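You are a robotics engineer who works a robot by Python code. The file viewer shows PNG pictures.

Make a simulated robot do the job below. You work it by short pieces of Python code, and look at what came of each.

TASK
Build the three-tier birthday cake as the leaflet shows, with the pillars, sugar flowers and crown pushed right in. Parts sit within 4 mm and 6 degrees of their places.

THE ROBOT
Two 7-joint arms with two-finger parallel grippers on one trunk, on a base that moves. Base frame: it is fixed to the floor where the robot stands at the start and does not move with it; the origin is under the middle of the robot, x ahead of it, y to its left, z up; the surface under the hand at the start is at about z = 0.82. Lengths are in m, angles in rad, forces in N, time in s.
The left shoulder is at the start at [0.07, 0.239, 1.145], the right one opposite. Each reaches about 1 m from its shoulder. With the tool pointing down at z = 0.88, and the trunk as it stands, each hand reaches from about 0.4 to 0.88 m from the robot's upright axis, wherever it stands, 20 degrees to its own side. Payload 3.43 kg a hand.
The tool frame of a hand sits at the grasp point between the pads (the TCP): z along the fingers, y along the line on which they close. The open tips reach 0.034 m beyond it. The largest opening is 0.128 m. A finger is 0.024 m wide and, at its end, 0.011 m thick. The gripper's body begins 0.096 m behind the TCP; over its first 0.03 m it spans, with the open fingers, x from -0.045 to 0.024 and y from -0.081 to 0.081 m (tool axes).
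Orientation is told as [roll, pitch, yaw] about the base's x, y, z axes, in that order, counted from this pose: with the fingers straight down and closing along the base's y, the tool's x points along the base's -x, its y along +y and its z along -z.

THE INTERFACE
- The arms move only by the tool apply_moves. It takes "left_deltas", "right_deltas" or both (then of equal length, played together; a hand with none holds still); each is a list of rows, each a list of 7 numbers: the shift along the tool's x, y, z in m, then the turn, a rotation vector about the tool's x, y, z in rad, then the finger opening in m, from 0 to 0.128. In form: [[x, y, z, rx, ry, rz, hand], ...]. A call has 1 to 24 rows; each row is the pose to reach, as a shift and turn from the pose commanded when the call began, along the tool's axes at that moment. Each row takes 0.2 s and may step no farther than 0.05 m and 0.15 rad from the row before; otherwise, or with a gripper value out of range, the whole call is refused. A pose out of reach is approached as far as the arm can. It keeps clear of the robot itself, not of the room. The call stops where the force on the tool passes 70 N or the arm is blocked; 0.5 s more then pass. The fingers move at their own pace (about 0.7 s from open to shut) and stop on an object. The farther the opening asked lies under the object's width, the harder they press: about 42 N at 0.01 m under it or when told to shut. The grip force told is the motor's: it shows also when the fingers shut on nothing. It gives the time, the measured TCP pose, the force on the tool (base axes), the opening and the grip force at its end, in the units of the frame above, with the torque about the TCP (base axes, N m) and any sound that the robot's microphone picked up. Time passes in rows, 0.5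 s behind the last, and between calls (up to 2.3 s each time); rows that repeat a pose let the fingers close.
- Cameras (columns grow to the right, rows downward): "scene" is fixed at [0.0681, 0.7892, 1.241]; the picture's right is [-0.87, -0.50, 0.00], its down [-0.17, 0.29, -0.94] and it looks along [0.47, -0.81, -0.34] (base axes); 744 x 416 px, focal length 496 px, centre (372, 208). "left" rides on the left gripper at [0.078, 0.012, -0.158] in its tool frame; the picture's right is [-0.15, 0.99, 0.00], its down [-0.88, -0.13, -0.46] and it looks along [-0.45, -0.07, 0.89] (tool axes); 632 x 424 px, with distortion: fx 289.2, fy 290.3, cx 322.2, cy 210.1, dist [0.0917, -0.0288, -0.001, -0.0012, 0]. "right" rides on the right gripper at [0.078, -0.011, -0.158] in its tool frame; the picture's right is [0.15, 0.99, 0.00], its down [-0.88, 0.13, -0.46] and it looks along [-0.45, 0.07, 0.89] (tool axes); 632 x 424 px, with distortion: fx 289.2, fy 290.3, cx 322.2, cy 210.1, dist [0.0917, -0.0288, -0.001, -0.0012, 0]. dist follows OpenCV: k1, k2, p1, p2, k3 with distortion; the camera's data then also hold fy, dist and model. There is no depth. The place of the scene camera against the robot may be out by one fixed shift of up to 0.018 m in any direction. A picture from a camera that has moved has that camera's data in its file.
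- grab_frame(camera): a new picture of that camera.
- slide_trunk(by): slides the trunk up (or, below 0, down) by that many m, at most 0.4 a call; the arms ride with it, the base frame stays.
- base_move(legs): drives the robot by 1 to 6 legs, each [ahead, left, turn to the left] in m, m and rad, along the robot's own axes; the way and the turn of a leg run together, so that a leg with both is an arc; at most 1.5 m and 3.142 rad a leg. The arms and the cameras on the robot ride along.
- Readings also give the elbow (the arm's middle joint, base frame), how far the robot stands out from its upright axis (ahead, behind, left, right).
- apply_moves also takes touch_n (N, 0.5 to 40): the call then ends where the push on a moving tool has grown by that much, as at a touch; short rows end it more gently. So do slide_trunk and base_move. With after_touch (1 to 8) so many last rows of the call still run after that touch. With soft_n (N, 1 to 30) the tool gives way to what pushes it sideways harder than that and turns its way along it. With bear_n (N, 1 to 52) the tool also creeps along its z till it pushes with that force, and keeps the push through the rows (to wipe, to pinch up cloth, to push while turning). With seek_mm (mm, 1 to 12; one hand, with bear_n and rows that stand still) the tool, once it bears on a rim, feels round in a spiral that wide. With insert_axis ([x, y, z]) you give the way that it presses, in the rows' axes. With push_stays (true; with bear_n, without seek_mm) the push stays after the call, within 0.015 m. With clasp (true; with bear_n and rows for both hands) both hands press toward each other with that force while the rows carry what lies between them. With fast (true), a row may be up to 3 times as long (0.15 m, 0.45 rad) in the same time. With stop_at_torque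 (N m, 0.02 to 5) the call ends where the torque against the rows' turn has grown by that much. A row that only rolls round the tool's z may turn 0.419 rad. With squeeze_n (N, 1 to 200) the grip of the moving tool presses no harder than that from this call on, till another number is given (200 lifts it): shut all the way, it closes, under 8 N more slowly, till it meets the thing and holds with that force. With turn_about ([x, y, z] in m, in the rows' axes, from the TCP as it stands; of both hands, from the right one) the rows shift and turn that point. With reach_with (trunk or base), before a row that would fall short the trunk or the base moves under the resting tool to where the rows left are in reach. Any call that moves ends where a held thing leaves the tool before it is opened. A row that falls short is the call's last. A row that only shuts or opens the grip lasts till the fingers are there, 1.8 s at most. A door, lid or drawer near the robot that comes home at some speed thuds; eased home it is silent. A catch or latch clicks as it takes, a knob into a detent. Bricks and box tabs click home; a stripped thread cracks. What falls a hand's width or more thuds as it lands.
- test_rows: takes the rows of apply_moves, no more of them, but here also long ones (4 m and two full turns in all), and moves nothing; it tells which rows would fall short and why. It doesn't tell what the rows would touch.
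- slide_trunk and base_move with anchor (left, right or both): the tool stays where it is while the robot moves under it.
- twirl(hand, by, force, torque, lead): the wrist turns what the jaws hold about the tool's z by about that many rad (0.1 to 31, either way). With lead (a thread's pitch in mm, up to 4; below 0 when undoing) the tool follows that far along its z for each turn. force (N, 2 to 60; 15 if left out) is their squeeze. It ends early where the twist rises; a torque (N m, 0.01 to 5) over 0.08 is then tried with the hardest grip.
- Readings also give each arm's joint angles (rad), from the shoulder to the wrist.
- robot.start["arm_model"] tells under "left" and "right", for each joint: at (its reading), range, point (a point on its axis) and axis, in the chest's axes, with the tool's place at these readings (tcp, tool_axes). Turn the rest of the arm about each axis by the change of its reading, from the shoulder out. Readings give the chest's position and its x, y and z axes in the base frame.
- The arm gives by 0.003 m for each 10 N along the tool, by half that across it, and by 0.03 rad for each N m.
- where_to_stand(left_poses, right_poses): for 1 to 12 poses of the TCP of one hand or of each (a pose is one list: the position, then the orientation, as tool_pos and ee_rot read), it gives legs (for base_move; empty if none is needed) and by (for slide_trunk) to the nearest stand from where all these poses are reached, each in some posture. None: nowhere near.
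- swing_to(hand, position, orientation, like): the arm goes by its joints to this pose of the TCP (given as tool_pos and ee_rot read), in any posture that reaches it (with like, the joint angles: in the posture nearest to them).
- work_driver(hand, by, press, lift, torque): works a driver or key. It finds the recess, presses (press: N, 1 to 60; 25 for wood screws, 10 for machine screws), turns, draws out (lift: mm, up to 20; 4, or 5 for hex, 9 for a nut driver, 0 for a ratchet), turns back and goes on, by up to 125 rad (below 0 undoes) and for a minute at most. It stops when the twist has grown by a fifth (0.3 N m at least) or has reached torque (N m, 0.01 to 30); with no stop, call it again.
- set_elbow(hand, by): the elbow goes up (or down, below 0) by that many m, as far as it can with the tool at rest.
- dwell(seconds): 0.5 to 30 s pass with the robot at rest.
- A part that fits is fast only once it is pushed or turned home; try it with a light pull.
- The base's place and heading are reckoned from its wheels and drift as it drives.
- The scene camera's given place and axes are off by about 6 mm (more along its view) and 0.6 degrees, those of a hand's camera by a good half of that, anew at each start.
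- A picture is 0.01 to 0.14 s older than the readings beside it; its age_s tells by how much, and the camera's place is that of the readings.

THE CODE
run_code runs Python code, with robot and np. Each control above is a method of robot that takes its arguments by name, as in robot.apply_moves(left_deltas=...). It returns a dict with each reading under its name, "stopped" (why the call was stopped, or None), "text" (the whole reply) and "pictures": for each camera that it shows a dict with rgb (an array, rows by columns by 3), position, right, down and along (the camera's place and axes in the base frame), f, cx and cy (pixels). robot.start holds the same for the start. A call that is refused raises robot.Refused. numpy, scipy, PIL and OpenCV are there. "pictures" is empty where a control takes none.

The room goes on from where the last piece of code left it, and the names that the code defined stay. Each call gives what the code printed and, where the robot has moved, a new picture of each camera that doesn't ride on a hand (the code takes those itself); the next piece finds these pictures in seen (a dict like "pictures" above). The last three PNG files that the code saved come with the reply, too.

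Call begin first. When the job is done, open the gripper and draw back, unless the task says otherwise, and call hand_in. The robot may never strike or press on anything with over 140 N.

Request:
begin()

```text
The code runs in /workdir/runs/start0.
time: 0.0
left_tool_pos: [0.501, 0.3718, 1.1392]
left_ee_rot: [0.0, 0.001, 0.0]
left_ft_force: [0.7, 0.4, -0.2]
left_torque: [-0.03, 0.01, -0.02]
left_width: 0.1281
left_finger_force: 0.1
left_joint angles: [-0.361, 2.334, 0.506, 1.901, 2.25, -1.375, 0.597]
left_elbow: [0.2077, 0.5362, 1.4216]
right_tool_pos: [0.5073, -0.1274, 1.142]
right_ee_rot: [0.001, 0.001, 0.0]
right_ft_force: [0.6, -0.1, 0.4]
right_torque: [0.0, 0.03, -0.01]
right_width: 0.128
right_finger_force: 0.2
right_joint angles: [1.92, 0.562, -1.365, 1.895, -1.154, 1.833, -1.721]
right_elbow: [0.4232, -0.4403, 1.279]
trunk travel left (down, up): [-0.625, 0.315]
robot x, y, heading: [0.0011, 0.0014, -0.003]
stands out: [0.555, 0.299, 0.628, 0.513]
chest position: [0.0036, 0.0004, 1.1449]
chest axes: [[1.0, 0.0, -0.0036], [0.0, 1.0, -0.0007], [0.0036, 0.0007, 1.0]]
at 0 s; pictures: scene
```

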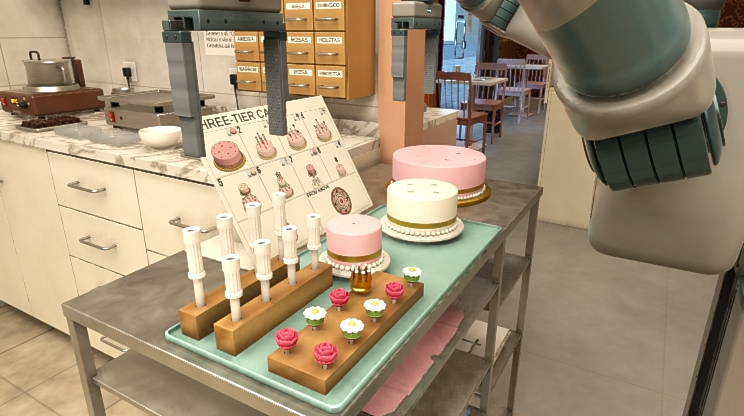

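```python
from PIL import Image
import cv2, json
print(robot.start.keys())
def save(p,name,scale=1):
    im=Image.fromarray(p['rgb'])
    if scale!=1: im=im.resize((int(im.width*scale),int(im.height*scale)),Image.LANCZOS)
    im.save(name)
for c in ['left','right','scene']:
    r=robot.grab_frame(camera=c)
    p=r['pictures'][c]
    print({k:v for k,v in p.items() if k!='rgb'})
    save(p,c+'.png',2)
print(robot.start['arm_model'])
```

```text
dict_keys(['stopped', 'text', 'time', 'left_tool_pos', 'left_ee_rot', 'left_ft_force', 'left_torque', 'left_width', 'left_finger_force', 'left_joint angles', 'left_elbow', 'right_tool_pos', 'right_ee_rot', 'right_ft_force', 'right_torque', 'right_width', 'right_finger_force', 'right_joint angles', 'right_elbow', 'trunk travel left (down, up)', 'robot x, y, heading', 'stands out', 'chest position', 'chest axes', 'pictures', 'arm_model'])
{'position': array([0.4251, 0.3842, 1.2986]), 'right': array([ 1.446e-01,  9.894e-01, -7.000e-04]), 'down': array([ 0.8814, -0.1285,  0.4546]), 'along': array([ 0.4498, -0.0664, -0.8906]), 'f': 289.2, 'cx': 322.2, 'cy': 210.1, 'fy': 290.3, 'dist': array([ 0.0917, -0.0288, -0.001 , -0.0012,  0.    ]), 'model': 'radial', 'age_s': 0.024}
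{'position': array([ 0.4292, -0.1381,  1.3018]), 'right': array([-0.1459,  0.9893,  0.    ]), 'down': array([0.8816, 0.13  , 0.4539]), 'along': array([ 0.4491,  0.0663, -0.8911]), 'f': 289.2, 'cx': 322.2, 'cy': 210.1, 'fy': 290.3, 'dist': array([ 0.0917, -0.0288, -0.001 , -0.0012,  0.    ]), 'model': 'radial', 'age_s': 0.017}
{'position': array([0.0681, 0.7892, 1.241 ]), 'right': array([-0.8651, -0.5016,  0.    ]), 'down': array([-0.1689,  0.2913, -0.9416]), 'along': array([ 0.4723, -0.8146, -0.3367]), 'f': 496.1, 'cx': 372.0, 'cy': 208.0, 'age_s': 0.105}
{'left': {'at': [-0.36128, 2.33385, 0.50545, 1.90084, 2.24938, -1.37445, 0.59708], 'range': [[-1.15192, 2.96706], [-0.40143, 2.56563], [-2.56563, 2.56563], [0.03491, 2.51327], [-2.86234, 2.86234], [-2.00713, 2.00713], [-3.00197, 3.00197]], 'point': [[0.0659, 0.1625, 0.0007], [0.0659, 0.2386, 0.0008], [0.097, 0.3314, 0.084], [0.2004, 0.5371, 0.279], [0.3054, 0.4965, 0.2788], [0.4914, 0.3705, 0.2353], [0.4918, 0.3706, 0.1803]], 'axis': [[0.0, -1.0, -0.0007], [0.9367, 0.0003, -0.3502], [-0.2421, -0.7222, -0.6479], [0.2321, 0.6053, -0.7614], [-0.8128, 0.5506, 0.19], [-0.5616, -0.8274, -0.0046], [-0.0068, -0.0009, 1.0]], 'slides': [False, False, False, False, False, False, False], 'tcp': [0.493, 0.3707, -0.0007], 'tool_axes': [[-1.0, -0.0008, -0.0068], [-0.0008, 1.0, 0.0009], [0.0068, 0.0009, -1.0]]}, 'right': {'at': [1.92039, 0.56235, -1.36485, 1.89543, -1.15454, 1.83242, -1.72142], 'range': [[-1.15192, 2.96706], [-0.40143, 2.56563], [-2.56563, 2.56563], [0.03491, 2.51327], [-2.86234, 2.86234], [-2.00713, 2.00713], [-3.00197, 3.00197]], 'point': [[0.0659, -0.1641, 0.0005], [0.0659, -0.2403, 0.0004], [0.1679, -0.3088, 0.038], [0.4196, -0.4418, 0.1378], [0.4641, -0.3468, 0.1787], [0.4971, -0.1283, 0.2383], [0.4974, -0.1282, 0.1833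]], 'axis': [[0.0, -1.0, -0.0007], [0.3459, 0.0007, -0.9383], [0.7938, -0.5334, 0.2922], [-0.4408, -0.1736, 0.8806], [0.144, 0.9547, 0.2603], [-0.9886, 0.1508, -0.006], [0.0062, 0.0009, -1.0]], 'slides': [False, False, False, False, False, False, False], 'tcp': [0.4985, -0.1281, 0.0023], 'tool_axes': [[-1.0, 0.0007, -0.0062], [0.0007, 1.0, 0.0009], [0.0062, 0.0009, -1.0]]}}
at 0 s; pictures: left.png, right.png, scene.png
```

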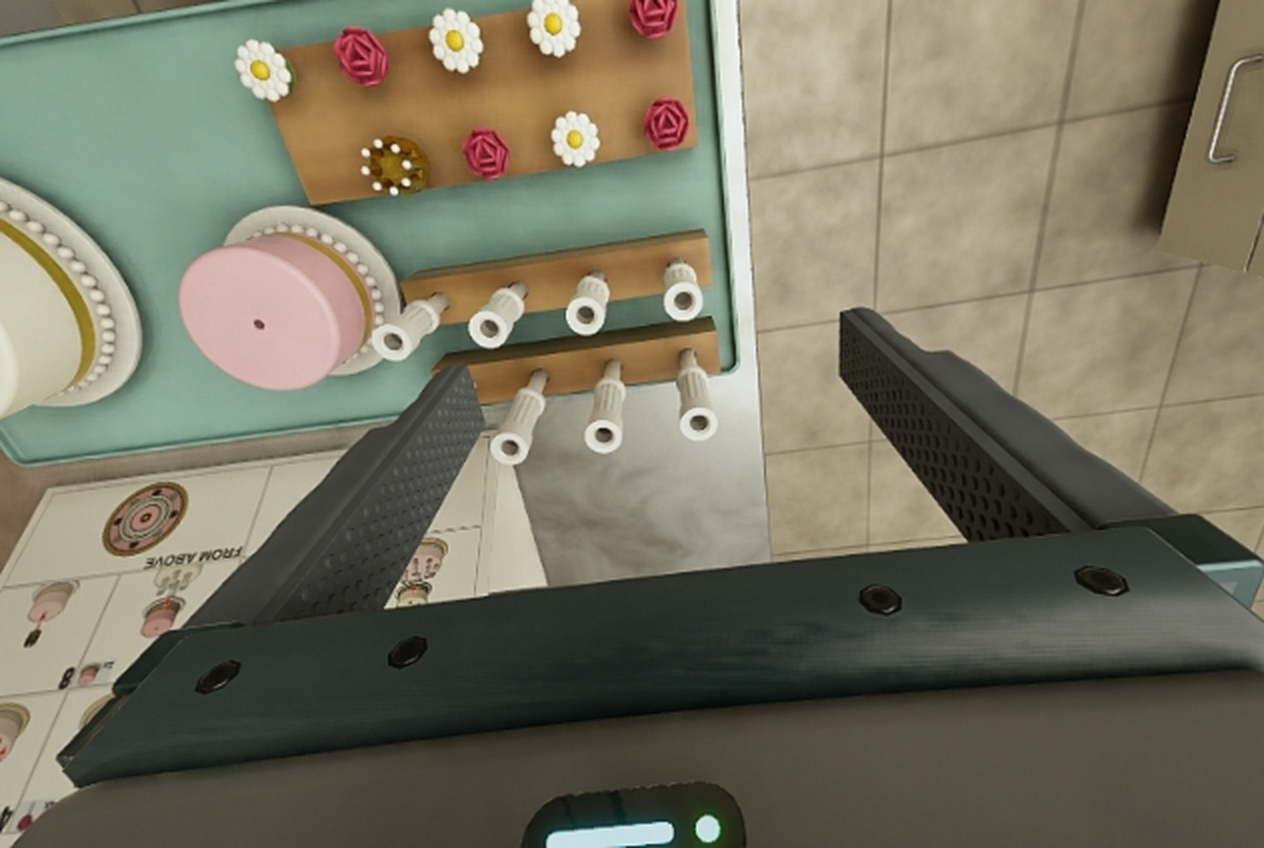

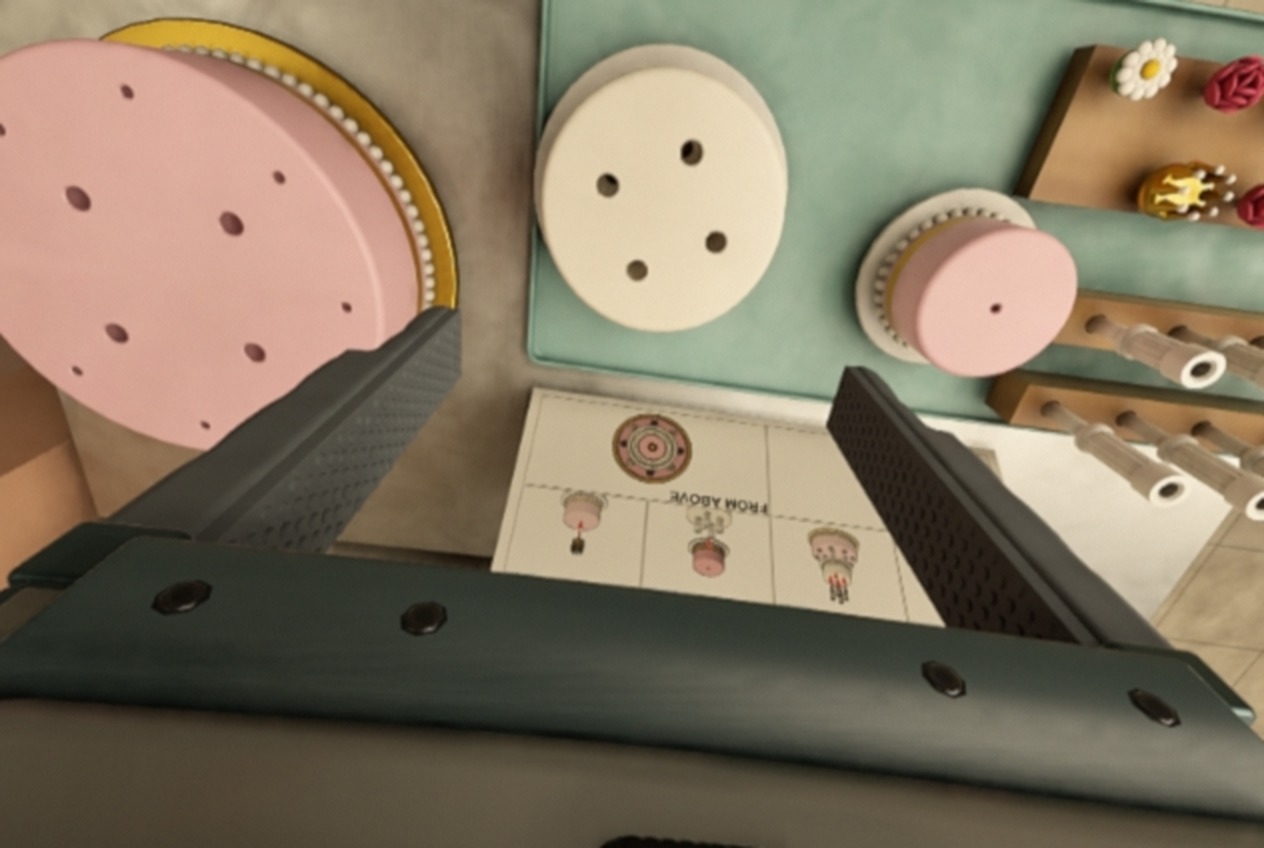

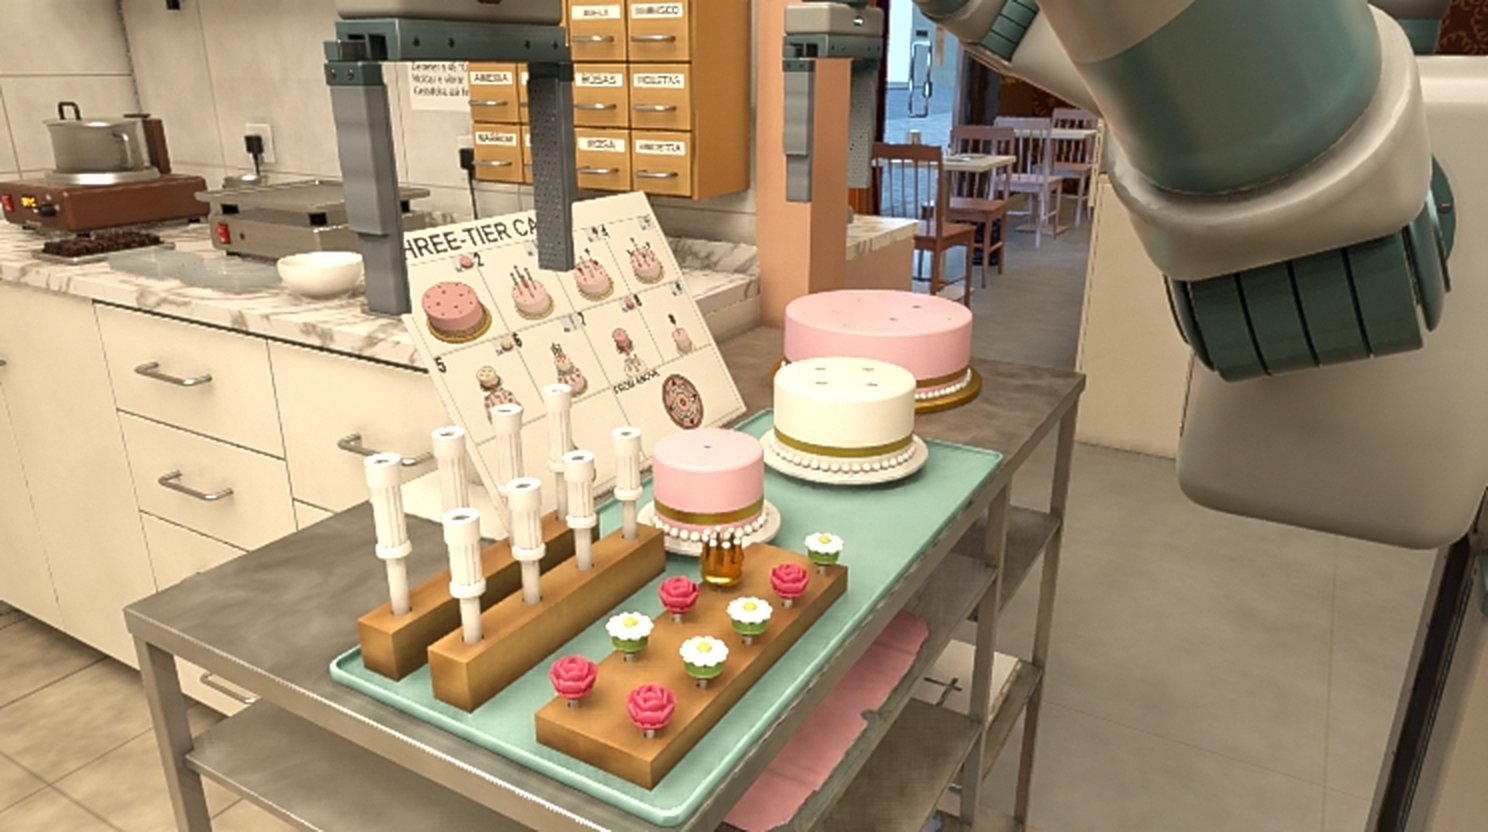

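```python
from scipy.spatial.transform import Rotation as Rot
from scipy.optimize import least_squares
np.set_printoptions(precision=4,suppress=True,linewidth=160)
R0=np.diag([-1.,1,-1])
def rpy2R(e): return Rot.from_euler('xyz',e).as_matrix()@R0
def R2rpy(R): return Rot.from_matrix(R@R0.T).as_euler('xyz')
last={'r':robot.start}
def upd(r):
    last['r']=r; return r
def state():
    return upd(robot.grab_frame(camera='scene'))
def pose(h,r=None):
    r=r or last['r']
    return np.array(r[h+'_tool_pos']),rpy2R(r[h+'_ee_rot'])
def K(p): return np.array([[p['f'],0,p['cx']],[0,p.get('fy',p['f']),p['cy']],[0,0,1.]])
def camR(p):
    M=np.array([p['right'],p['down'],p['along']]).T
    u,s,vt=np.linalg.svd(M); return u@vt
def ray(p,uv):
    uv=np.array(uv,float).reshape(-1,1,2)
    n=cv2.undistortPointsIter(uv,K(p),np.array(p.get('dist',np.zeros(5)),float),None,None,(3,50,1e-9)).reshape(-1,2)
    d=np.c_[n,np.ones(len(n))]@camR(p).T
    return d/np.linalg.norm(d,axis=1)[:,None]
def proj(p,X):
    X=np.array(X,float).reshape(-1,3)
    Xc=(X-p['position'])@camR(p)
    uv,_=cv2.projectPoints(Xc.reshape(-1,1,3),np.zeros(3),np.zeros(3),K(p),np.array(p.get('dist',np.zeros(5)),float))
    return uv.reshape(-1,2)
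def onz(p,uv,z):
    d=ray(p,uv); t=(z-p['position'][2])/d[:,2]
    return p['position']+d*t[:,None]
def tri(obs):
    A=np.zeros((3,3));b=np.zeros(3)
    for p,uv in obs:
        d=ray(p,uv)[0];M=np.eye(3)-np.outer(d,d);A+=M;b+=M@p['position']
    X=np.linalg.solve(A,b)
    return X,[float(np.linalg.norm(proj(p,X)[0]-uv)) for p,uv in obs]
pics={}
def grab(c,name=None):
    r=robot.grab_frame(camera=c); p=r['pictures'][c]
    if c!='scene' and c+'_tool_pos' in r:
        p['tp'],p['tR']=pose(c,r)
    if name: pics[name]=p
    return p
L0=grab('left','L0');Rr0=grab('right','R0');S0=grab('scene','S0')
print(robot.grab_frame(camera='left').keys())
h=lambda *a: np.array(a)/2
print('top tier hole',tri([(L0,h(259,324)),(Rr0,h(995,308)),(S0,h(708,446))]))
print('top tier hole',tri([(L0,h(259,324)),(Rr0,h(995,308))]))
print('leaflet from above',tri([(L0,h(146,518)),(Rr0,h(652,447)),(S0,h(683,402))]))
print('leaflet corner',tri([(Rr0,h(533,388)),(S0,h(746,413))]))
print('pillar',tri([(L0,h(392,341)),(Rr0,h(1201,369)),(S0,h(627,431))]))
print('pillar',tri([(L0,h(510,447)),(Rr0,h(1166,489)),(S0,h(557,387))]))
print('daisy',tri([(L0,h(260,69)),(Rr0,h(1152,69)),(S0,h(824,541))]))
print('mid hole',tri([(Rr0,h(691,151)),(S0,h(872,384))]))
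print('mid hole',tri([(Rr0,h(637,270)),(S0,h(821,369))]))
```

```text
dict_keys(['stopped', 'text', 'taken', 'pictures'])
top tier hole (array([0.5067, 0.1081, 0.9194]), [7.459977400621294, 1.1328922758613995, 4.201303555011924])
top tier hole (array([0.51  , 0.1112, 0.9127]), [1.446387807637144, 1.4346261628669628])
leaflet from above (array([ 0.6695, -0.095 ,  0.872 ]), [7.12013633142475, 0.6912292699718159, 3.7525887636446105])
leaflet corner (array([ 0.6448, -0.2055,  0.8348]), [1.5307918159897727, 1.0786436600128062])
pillar (array([0.5164, 0.2114, 0.9656]), [7.2351956402265465, 2.262570219031865, 4.8269557604999624])
pillar (array([0.587 , 0.2388, 0.982 ]), [29.24945317312591, 19.165260837323352, 20.220999234137285])
daisy (array([0.3675, 0.1572, 0.8845]), [7.849666810660049, 1.182511761102798, 3.592925053368173])
mid hole (array([ 0.4401, -0.1097,  0.931 ]), [1.5040990823378333, 0.7543320235200284])
mid hole (array([ 0.5094, -0.1315,  0.9311]), [2.054536752378107, 1.1546011520658237])
at 0 s; pictures: none, as the robot has not moved
```

```python
def grab(c,name=None):
    r=robot.grab_frame(camera=c); p=r['pictures'][c]
    if c!='scene': p['tp'],p['tR']=pose(c)
    if name: pics[name]=p
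    return p
grip={'left':0.128,'right':0.128}
def brief(r,h):
    p,R=pose(h,r)
    print(h,'t',r['time'],'pos',p,'rpy',np.array(r[h+'_ee_rot']),'F',r[h+'_ft_force'],'T',r[h+'_torque'],'w',r[h+'_width'],'gf',r[h+'_finger_force'],'stop',r['stopped'])
def rows_to(h,pos,R=None,g=None,step=0.04,rstep=0.12,nmin=1):
    p0,Rc=pose(h)
    R=Rc if R is None else R
    g=grip[h] if g is None else g
    d=Rc.T@(np.array(pos,float)-p0); rv=Rot.from_matrix(Rc.T@R).as_rotvec()
    n=int(max(nmin,np.ceil(np.linalg.norm(d)/step),np.ceil(np.linalg.norm(rv)/rstep)))
    return [list(d*(i+1)/n)+list(rv*(i+1)/n)+[g] for i in range(n)]
def move(h,pos,R=None,g=None,step=0.04,rstep=0.12,quiet=False,hold=0,**kw):
    if R is None: R=pose(h)[1]
    if g is not None: grip[h]=g
    for it in range(8):
        rows=rows_to(h,pos,R,None,step,rstep)
        done=len(rows)+hold<=24
        rows=(rows+[rows[-1]]*hold) if done else rows[:20]
        r=upd(robot.apply_moves(**{h+'_deltas':[[float(x) for x in q] for q in rows]},**kw))
        if r['stopped'] or done: break
    if not quiet: brief(r,h)
    return r
def test(h,pos,R):
    rows=rows_to(h,pos,R,None,1.0,0.5)
    r=robot.test_rows(**{h+'_deltas':[[float(x) for x in q] for q in rows]})
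    return r['text']
print(test('right',[0.48,-0.36,1.14],rpy2R([0,0,0])))
print(test('left',[0.62,0.0,1.12],rpy2R([0,-0.55,0])))
```

```text
every row is in reach
left hand would fall short: row 2 (row 2: joint 2 at its end (1 is at the shoulder); short by 0.129 m and 0.175 rad; another posture of the arm reaches the last pose; with reach_with the robot looks for a place from which the rows are in reach)
at 0 s; pictures: scene
```

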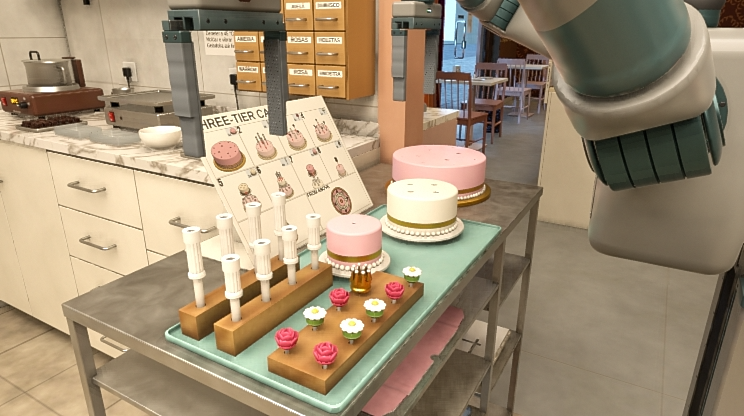

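```python
print(test('right',[0.60,-0.04,1.08],rpy2R([0,-0.6,0])))
r=move('right',[0.60,-0.04,1.08],rpy2R([0,-0.6,0]))
p=grab('right','Rleaf1')
Image.fromarray(p['rgb']).rotate(180).resize((1896,1272),Image.LANCZOS).save('a.png')
```

```text
every row is in reach
right t 1.9 pos [ 0.5992 -0.0401  1.0814] rpy [-0.003 -0.596  0.003] F [-0.2, 0.6, -1.1] T [0.02, -0.01, -0.02] w 0.128 gf 0.1 stop None
at 2 s; pictures: scene, a.png
```

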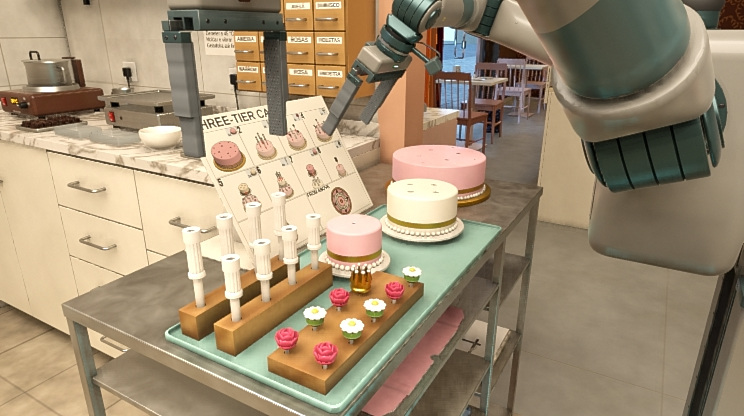

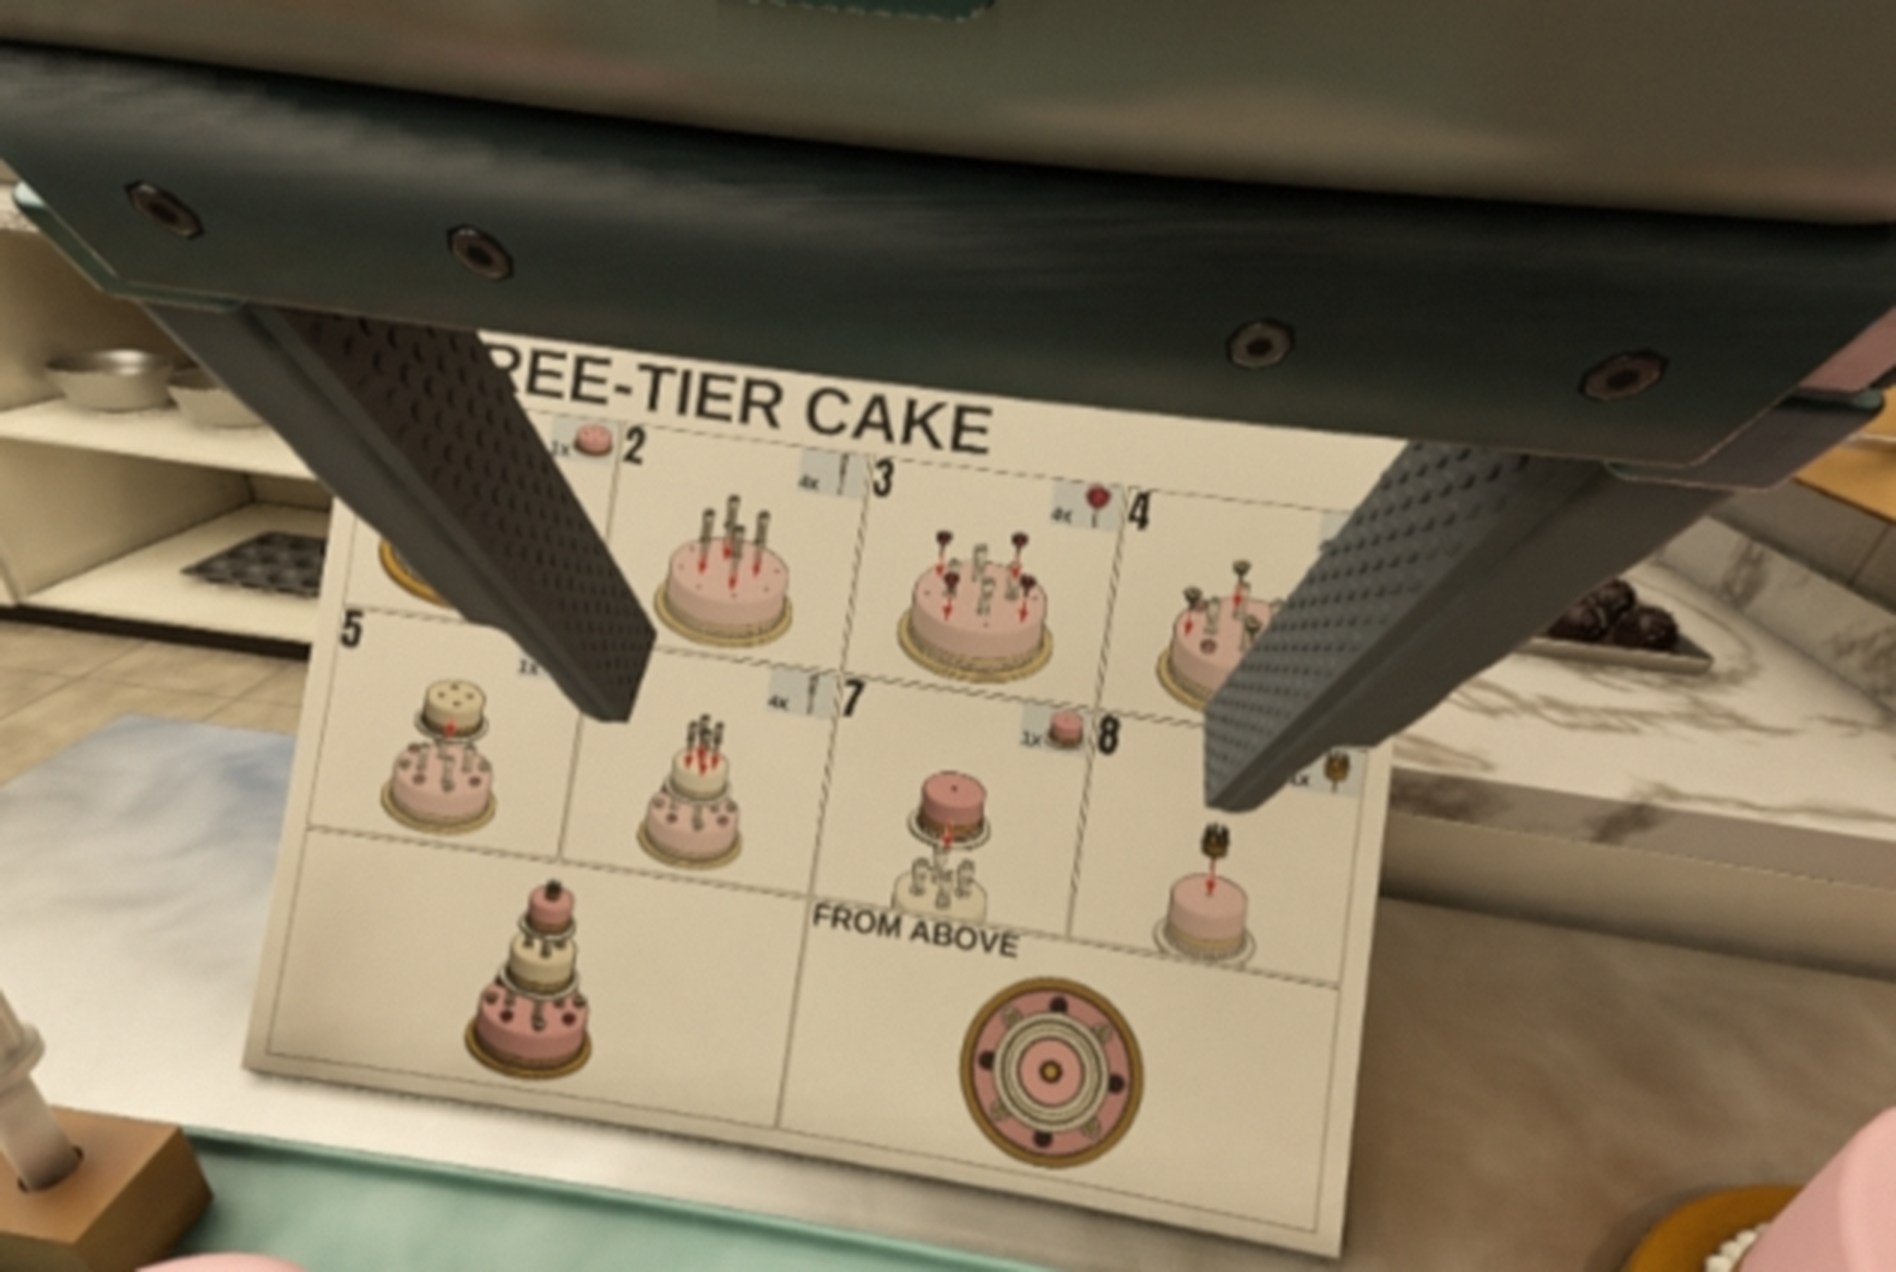

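```python
P=pics['Rleaf1']
def unrot(u,v,s=3): return np.array([632-u/s-0.5,424-v/s-0.5])
print('from above',tri([(P,unrot(1050,1071)),(Rr0,h(652,447))]))
print('corner BR',tri([(P,unrot(1340,1257)),(Rr0,h(533,388))]))
print('crown 8',tri([(P,unrot(1215,841)),(Rr0,h(577,546))]))
print('top7',tri([(P,unrot(954,789)),(Rr0,h(708,564))]))
print('2 label',tri([(P,unrot(635,446)),(S0,h(479,262))]))
print('5 label',tri([(P,unrot(352,629)),(S0,h(441,364))]))
# FK model
AM=robot.start['arm_model']
def fk(hd,q,r=None,full=False):
    r=r or last['r']; m=AM[hd]
    T=np.eye(4); pts=[]
    for i in range(7):
        a=np.array(m['axis'][i]);a/=np.linalg.norm(a);pt=np.array(m['point'][i])
        pts.append(T[:3,:3]@pt+T[:3,3])
        Rr=Rot.from_rotvec(a*(q[i]-m['at'][i])).as_matrix()
        Ti=np.eye(4);Ti[:3,:3]=Rr;Ti[:3,3]=pt-Rr@pt
        T=T@Ti
    C=np.array(r['chest axes']).T; c=np.array(r['chest position'])
    p=c+C@(T[:3,:3]@np.array(m['tcp'])+T[:3,3]); Rr=C@T[:3,:3]@np.array(m['tool_axes']).T
    if full: return p,Rr,np.array([c+C@x for x in pts])
    return p,Rr
print(fk('right',last['r']['right_joint angles']),pose('right'))
def ik(hd,pos,R,q0,w=0.02):
    rg=np.array(AM[hd]['range'])
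    def f(q):
        p,Rr=fk(hd,q)
        return np.r_[(p-pos)*10,Rot.from_matrix(R.T@Rr).as_rotvec()*2,w*(q-q0)]
    s=least_squares(f,np.clip(q0,rg[:,0]+.06,rg[:,1]-.06),bounds=(rg[:,0]+.05,rg[:,1]-.05))
    return s.x,np.linalg.norm(s.fun[:6])
qR=np.array(robot.start['right_joint angles'])
for sg in [(1,1,-1,1,-1,1,-1),(1,1,-1,1,-1,-1,-1),(1,1,1,1,1,1,1),(1,1,-1,1,1,-1,1)]:
    print(sg,fk('left',qR*np.array(sg))[0],R2rpy(fk('left',qR*np.array(sg))[1]))
```

```text
from above (array([ 0.6708, -0.0967,  0.8672]), [2.151472690424386, 1.2334579517084947])
corner BR (array([ 0.6474, -0.2059,  0.8304]), [2.6197443907195743, 1.1916469410164852])
crown 8 (array([ 0.7203, -0.1484,  0.9472]), [1.9300128591230148, 1.3504208268466897])
top7 (array([ 0.7191, -0.0468,  0.9531]), [1.1198240810816955, 0.8823016117916793])
2 label (array([0.7673, 0.0935, 1.0582]), [0.1599957067974569, 0.09640912793410553])
5 label (array([0.7247, 0.1922, 0.9862]), [1.3838672924328146, 0.9187987707474348])
(array([ 0.5959, -0.0404,  1.0837]), array([[-0.8255, -0.0012,  0.5645],
       [-0.0025,  1.    , -0.0014],
       [-0.5645, -0.0026, -0.8255]])) (array([ 0.5992, -0.0401,  1.0814]), array([[-0.8276, -0.0013,  0.5613],
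       [-0.0025,  1.    , -0.0013],
       [-0.5613, -0.0025, -0.8276]]))
(1, 1, -1, 1, -1, 1, -1) [0.191  0.6546 1.0309] [-0.3198  0.1822  1.0385]
(1, 1, -1, 1, -1, -1, -1) [0.2002 0.7246 1.4813] [-2.9814  0.1588  0.745 ]
(1, 1, 1, 1, 1, 1, 1) [0.5029 0.1273 1.1447] [ 0.0002 -0.0016  0.0011]
(1, 1, -1, 1, 1, -1, 1) [0.2972 0.7964 1.0822] [-0.2401 -0.7423  0.7814]
at 2 s; pictures: none, as the robot has not moved
```

```python
r=move('right',[0.52,-0.40,1.14],rpy2R([0,0,0]))
p=grab('right','Rb1'); save(p,'b.png',2)
q,e=ik('left',np.array([0.50,0.25,1.2]),rpy2R([0,0,0]),qR);print(q,e)
r=upd(robot.swing_to(hand='left',position=[0.50,0.25,1.2],orientation=[0,0,0],like=[float(x) for x in q]))
print(r['text'])
p=grab('left','L1'); save(p,'a.png',2)
```

```text
right t 5.2 pos [ 0.5192 -0.397   1.1423] rpy [-0.001 -0.004 -0.002] F [0.4, 0.7, 0.7] T [0.0, 0.0, -0.02] w 0.128 gf 0.2 stop None
[ 2.0285  0.7951 -1.3802  1.8465 -1.0892  1.9571 -1.9625] 8.746540989195088e-05
time: 13.1
left_tool_pos: [0.5015, 0.2506, 1.1996]
left_ee_rot: [-0.001, -0.001, 0.004]
left_ft_force: [-0.3, -0.7, 0.0]
left_torque: [0.0, 0.02, 0.01]
left_width: 0.1281
left_finger_force: 0.1
left_joint angles: [2.063, 0.799, -1.412, 1.852, -1.073, 1.943, -1.963]
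left_elbow: [0.3534, 0.5249, 1.3014]
right_tool_pos: [0.5181, -0.3982, 1.1419]
right_ee_rot: [0.001, -0.004, -0.002]
right_ft_force: [0.2, -1.1, 0.3]
right_torque: [0.04, 0.01, -0.01]
right_width: 0.128
right_finger_force: 0.0
right_joint angles: [2.1, 1.077, -1.621, 1.819, -1.218, 1.901, -2.344]
right_elbow: [0.2714, -0.6017, 1.2592]
trunk travel left (down, up): [-0.625, 0.315]
robot x, y, heading: [0.0011, 0.0014, -0.003]
stands out: [0.574, 0.299, 0.6, 0.677]
chest position: [0.0048, -0.0011, 1.1442]
chest axes: [[1.0, 0.0, -0.0036], [0.0, 1.0, 0.0005], [0.0036, -0.0005, 1.0]]
at 13 s; pictures: scene, b.png, a.png
```

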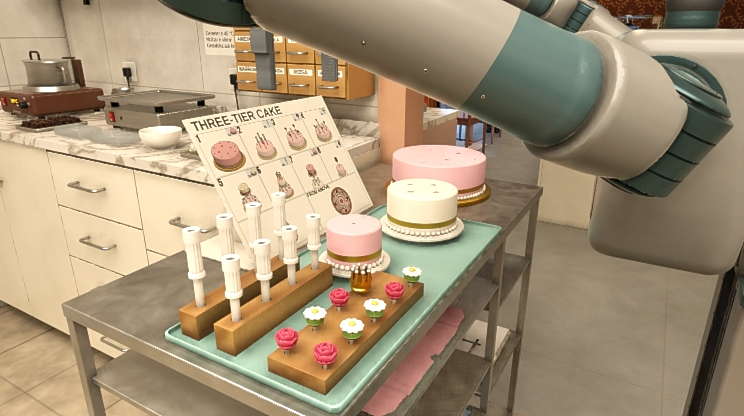

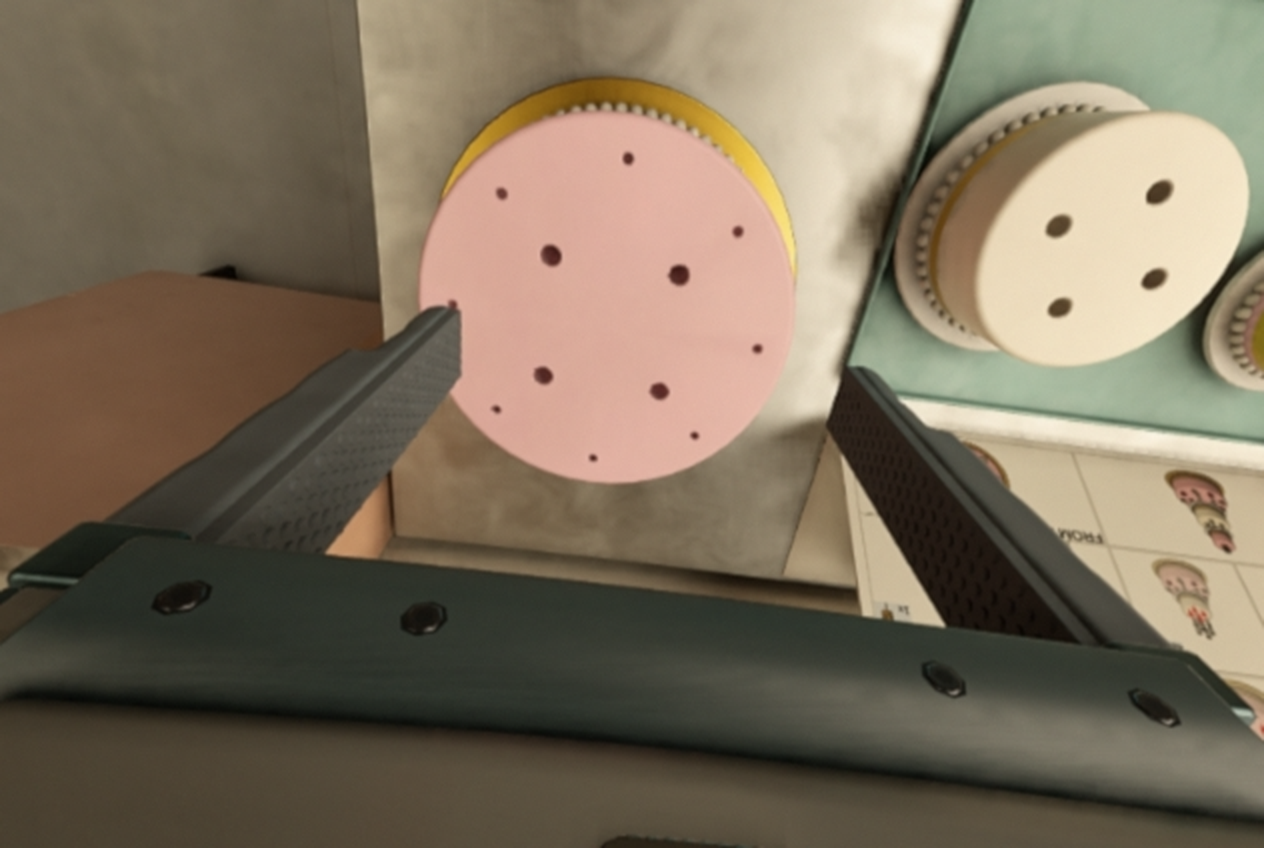

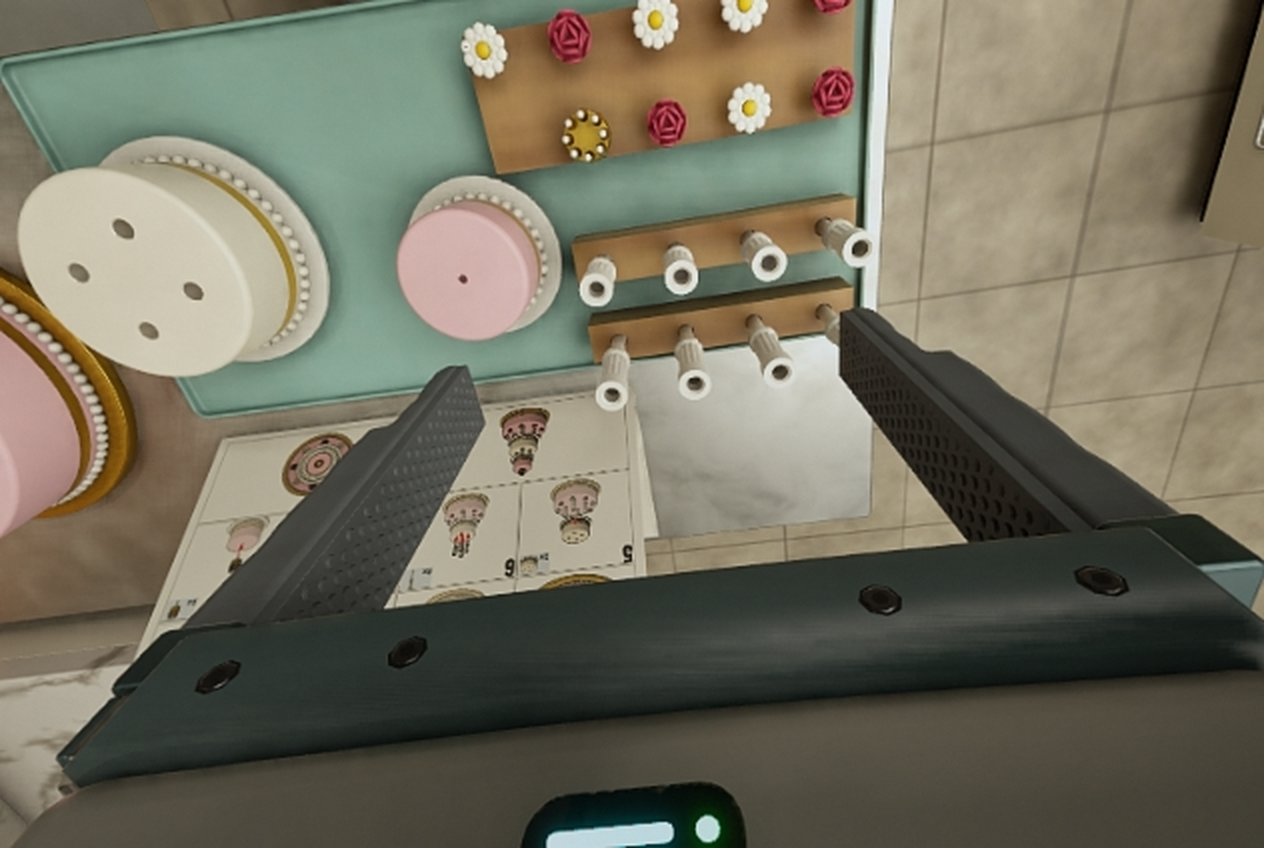

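```python
print(test('left',[0.685,-0.06,1.08],rpy2R([0,-0.9,0])))
r=move('left',[0.62,0.08,1.16],rpy2R([0,-0.7,0]))
r=move('left',[0.685,-0.06,1.08],rpy2R([0,-0.9,0]))
p=grab('left','Lleaf1')
Image.fromarray(p['rgb']).rotate(180).resize((1896,1272),Image.LANCZOS).save('a.png')
```

```text
every row is in reach
left t 15.0 pos [0.6184 0.0782 1.1636] rpy [ 0.005 -0.697 -0.007] F [-0.1, -0.4, 0.7] T [0.01, 0.0, -0.01] w 0.1281 gf 0.0 stop None
left t 16.6 pos [ 0.6818 -0.0595  1.079 ] rpy [ 0.    -0.901  0.003] F [-0.1, -0.1, 0.5] T [-0.02, -0.05, -0.03] w 0.1281 gf 0.0 stop None
at 17 s; pictures: scene, a.png
```

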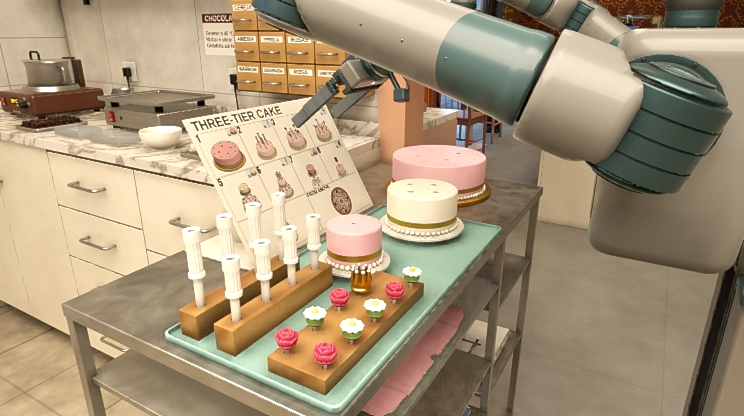

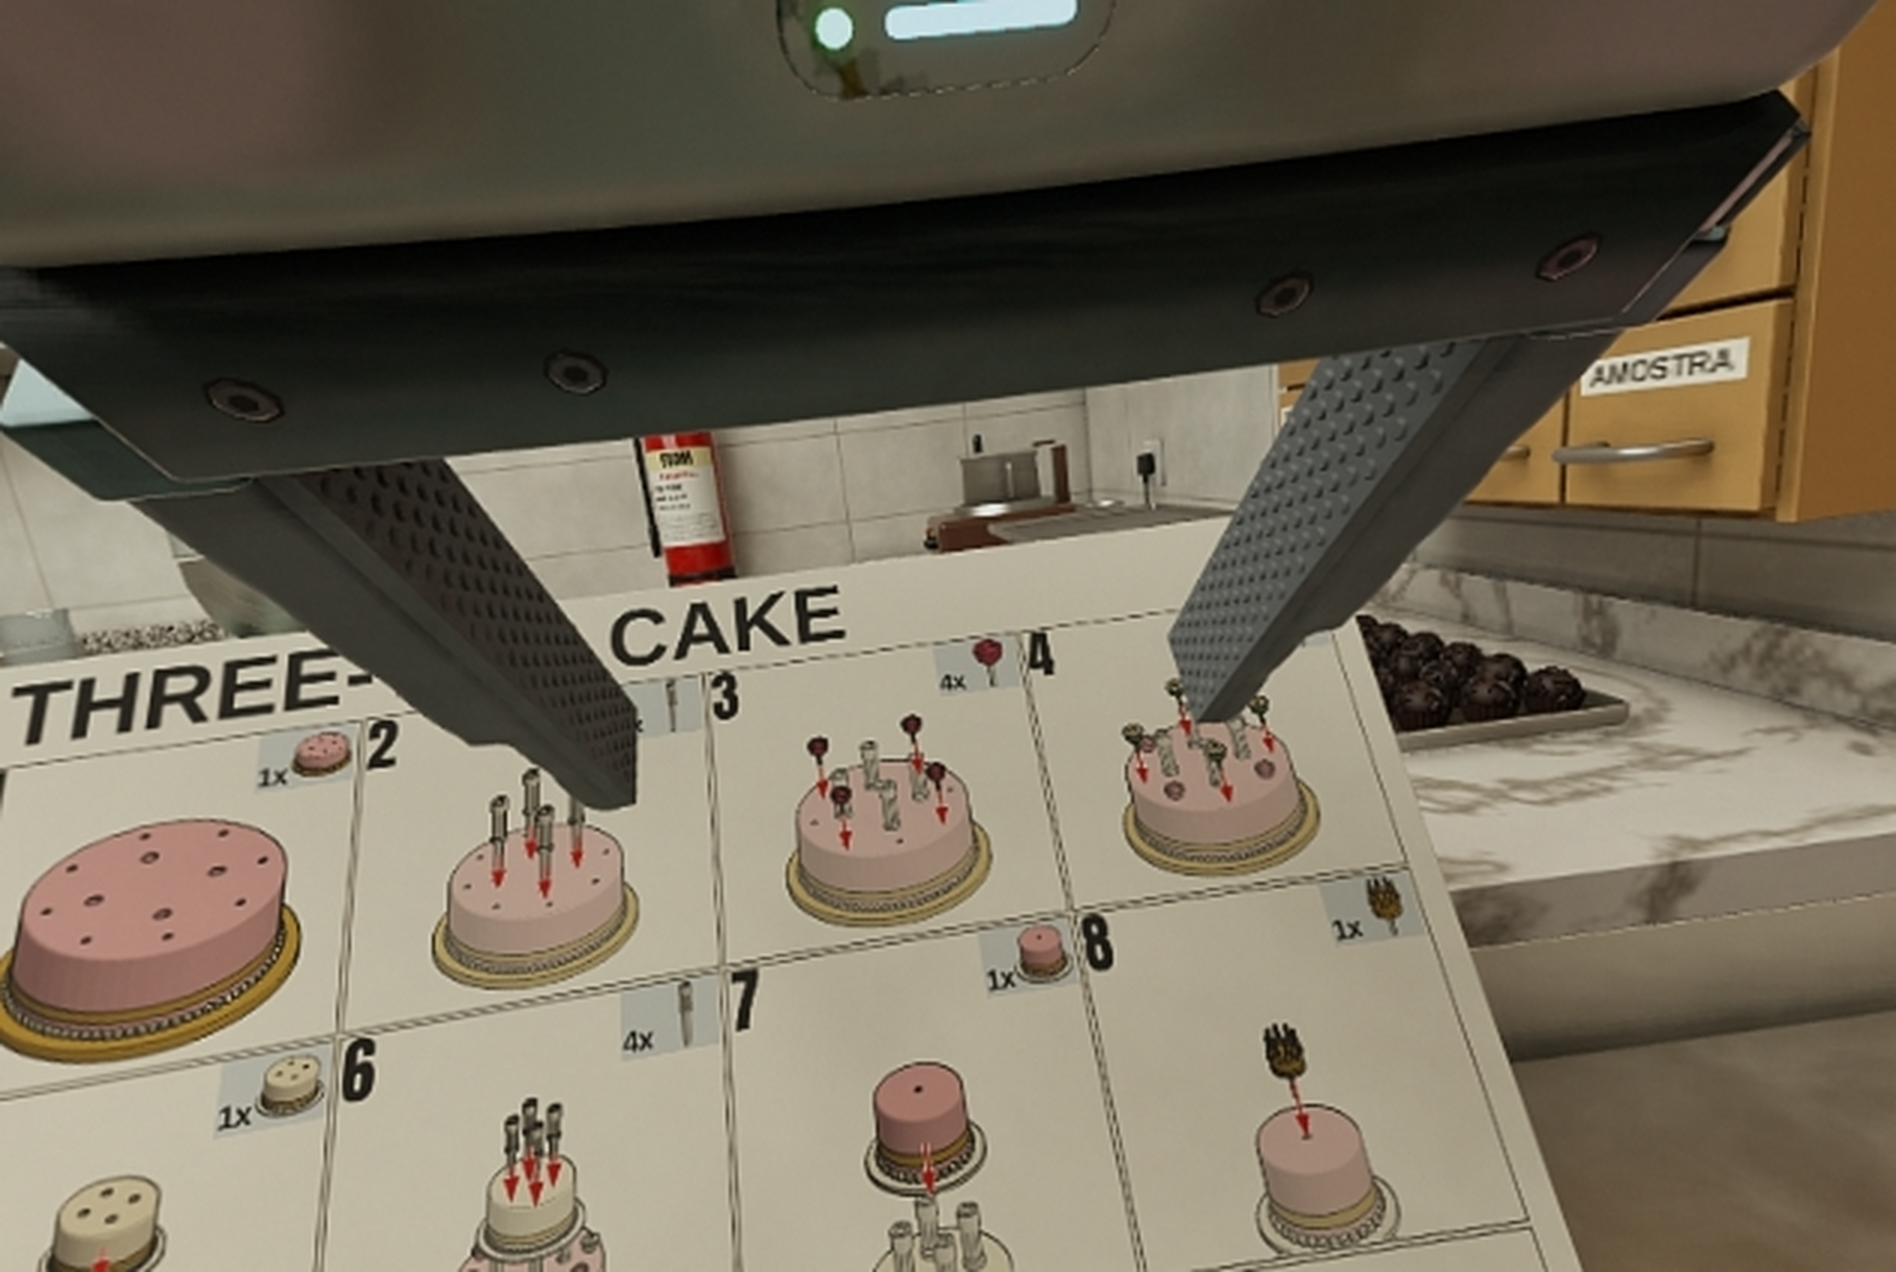

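```python
r=move('left',[0.665,0.085,1.04],rpy2R([0,-0.72,0]))
p=grab('left','Lleaf2')
Image.fromarray(p['rgb']).rotate(180).crop((130,130,500,424)).resize((1850,1470),Image.LANCZOS).save('a.png')
r=move('left',[0.665,-0.07,1.04],rpy2R([0,-0.62,0]))
p=grab('left','Lleaf3')
Image.fromarray(p['rgb']).rotate(180).crop((130,130,500,424)).resize((1850,1470),Image.LANCZOS).save('b.png')
```

```text
left t 18.7 pos [0.6677 0.085  1.0376] rpy [-0.003 -0.724 -0.004] F [0.2, -0.2, -0.3] T [0.01, -0.01, 0.02] w 0.1281 gf 0.1 stop None
left t 20.0 pos [ 0.6667 -0.0689  1.0389] rpy [ 0.003 -0.614  0.006] F [-0.6, -0.2, -0.7] T [-0.01, -0.02, 0.0] w 0.1281 gf 0.1 stop None
at 20 s; pictures: scene, a.png, b.png
```

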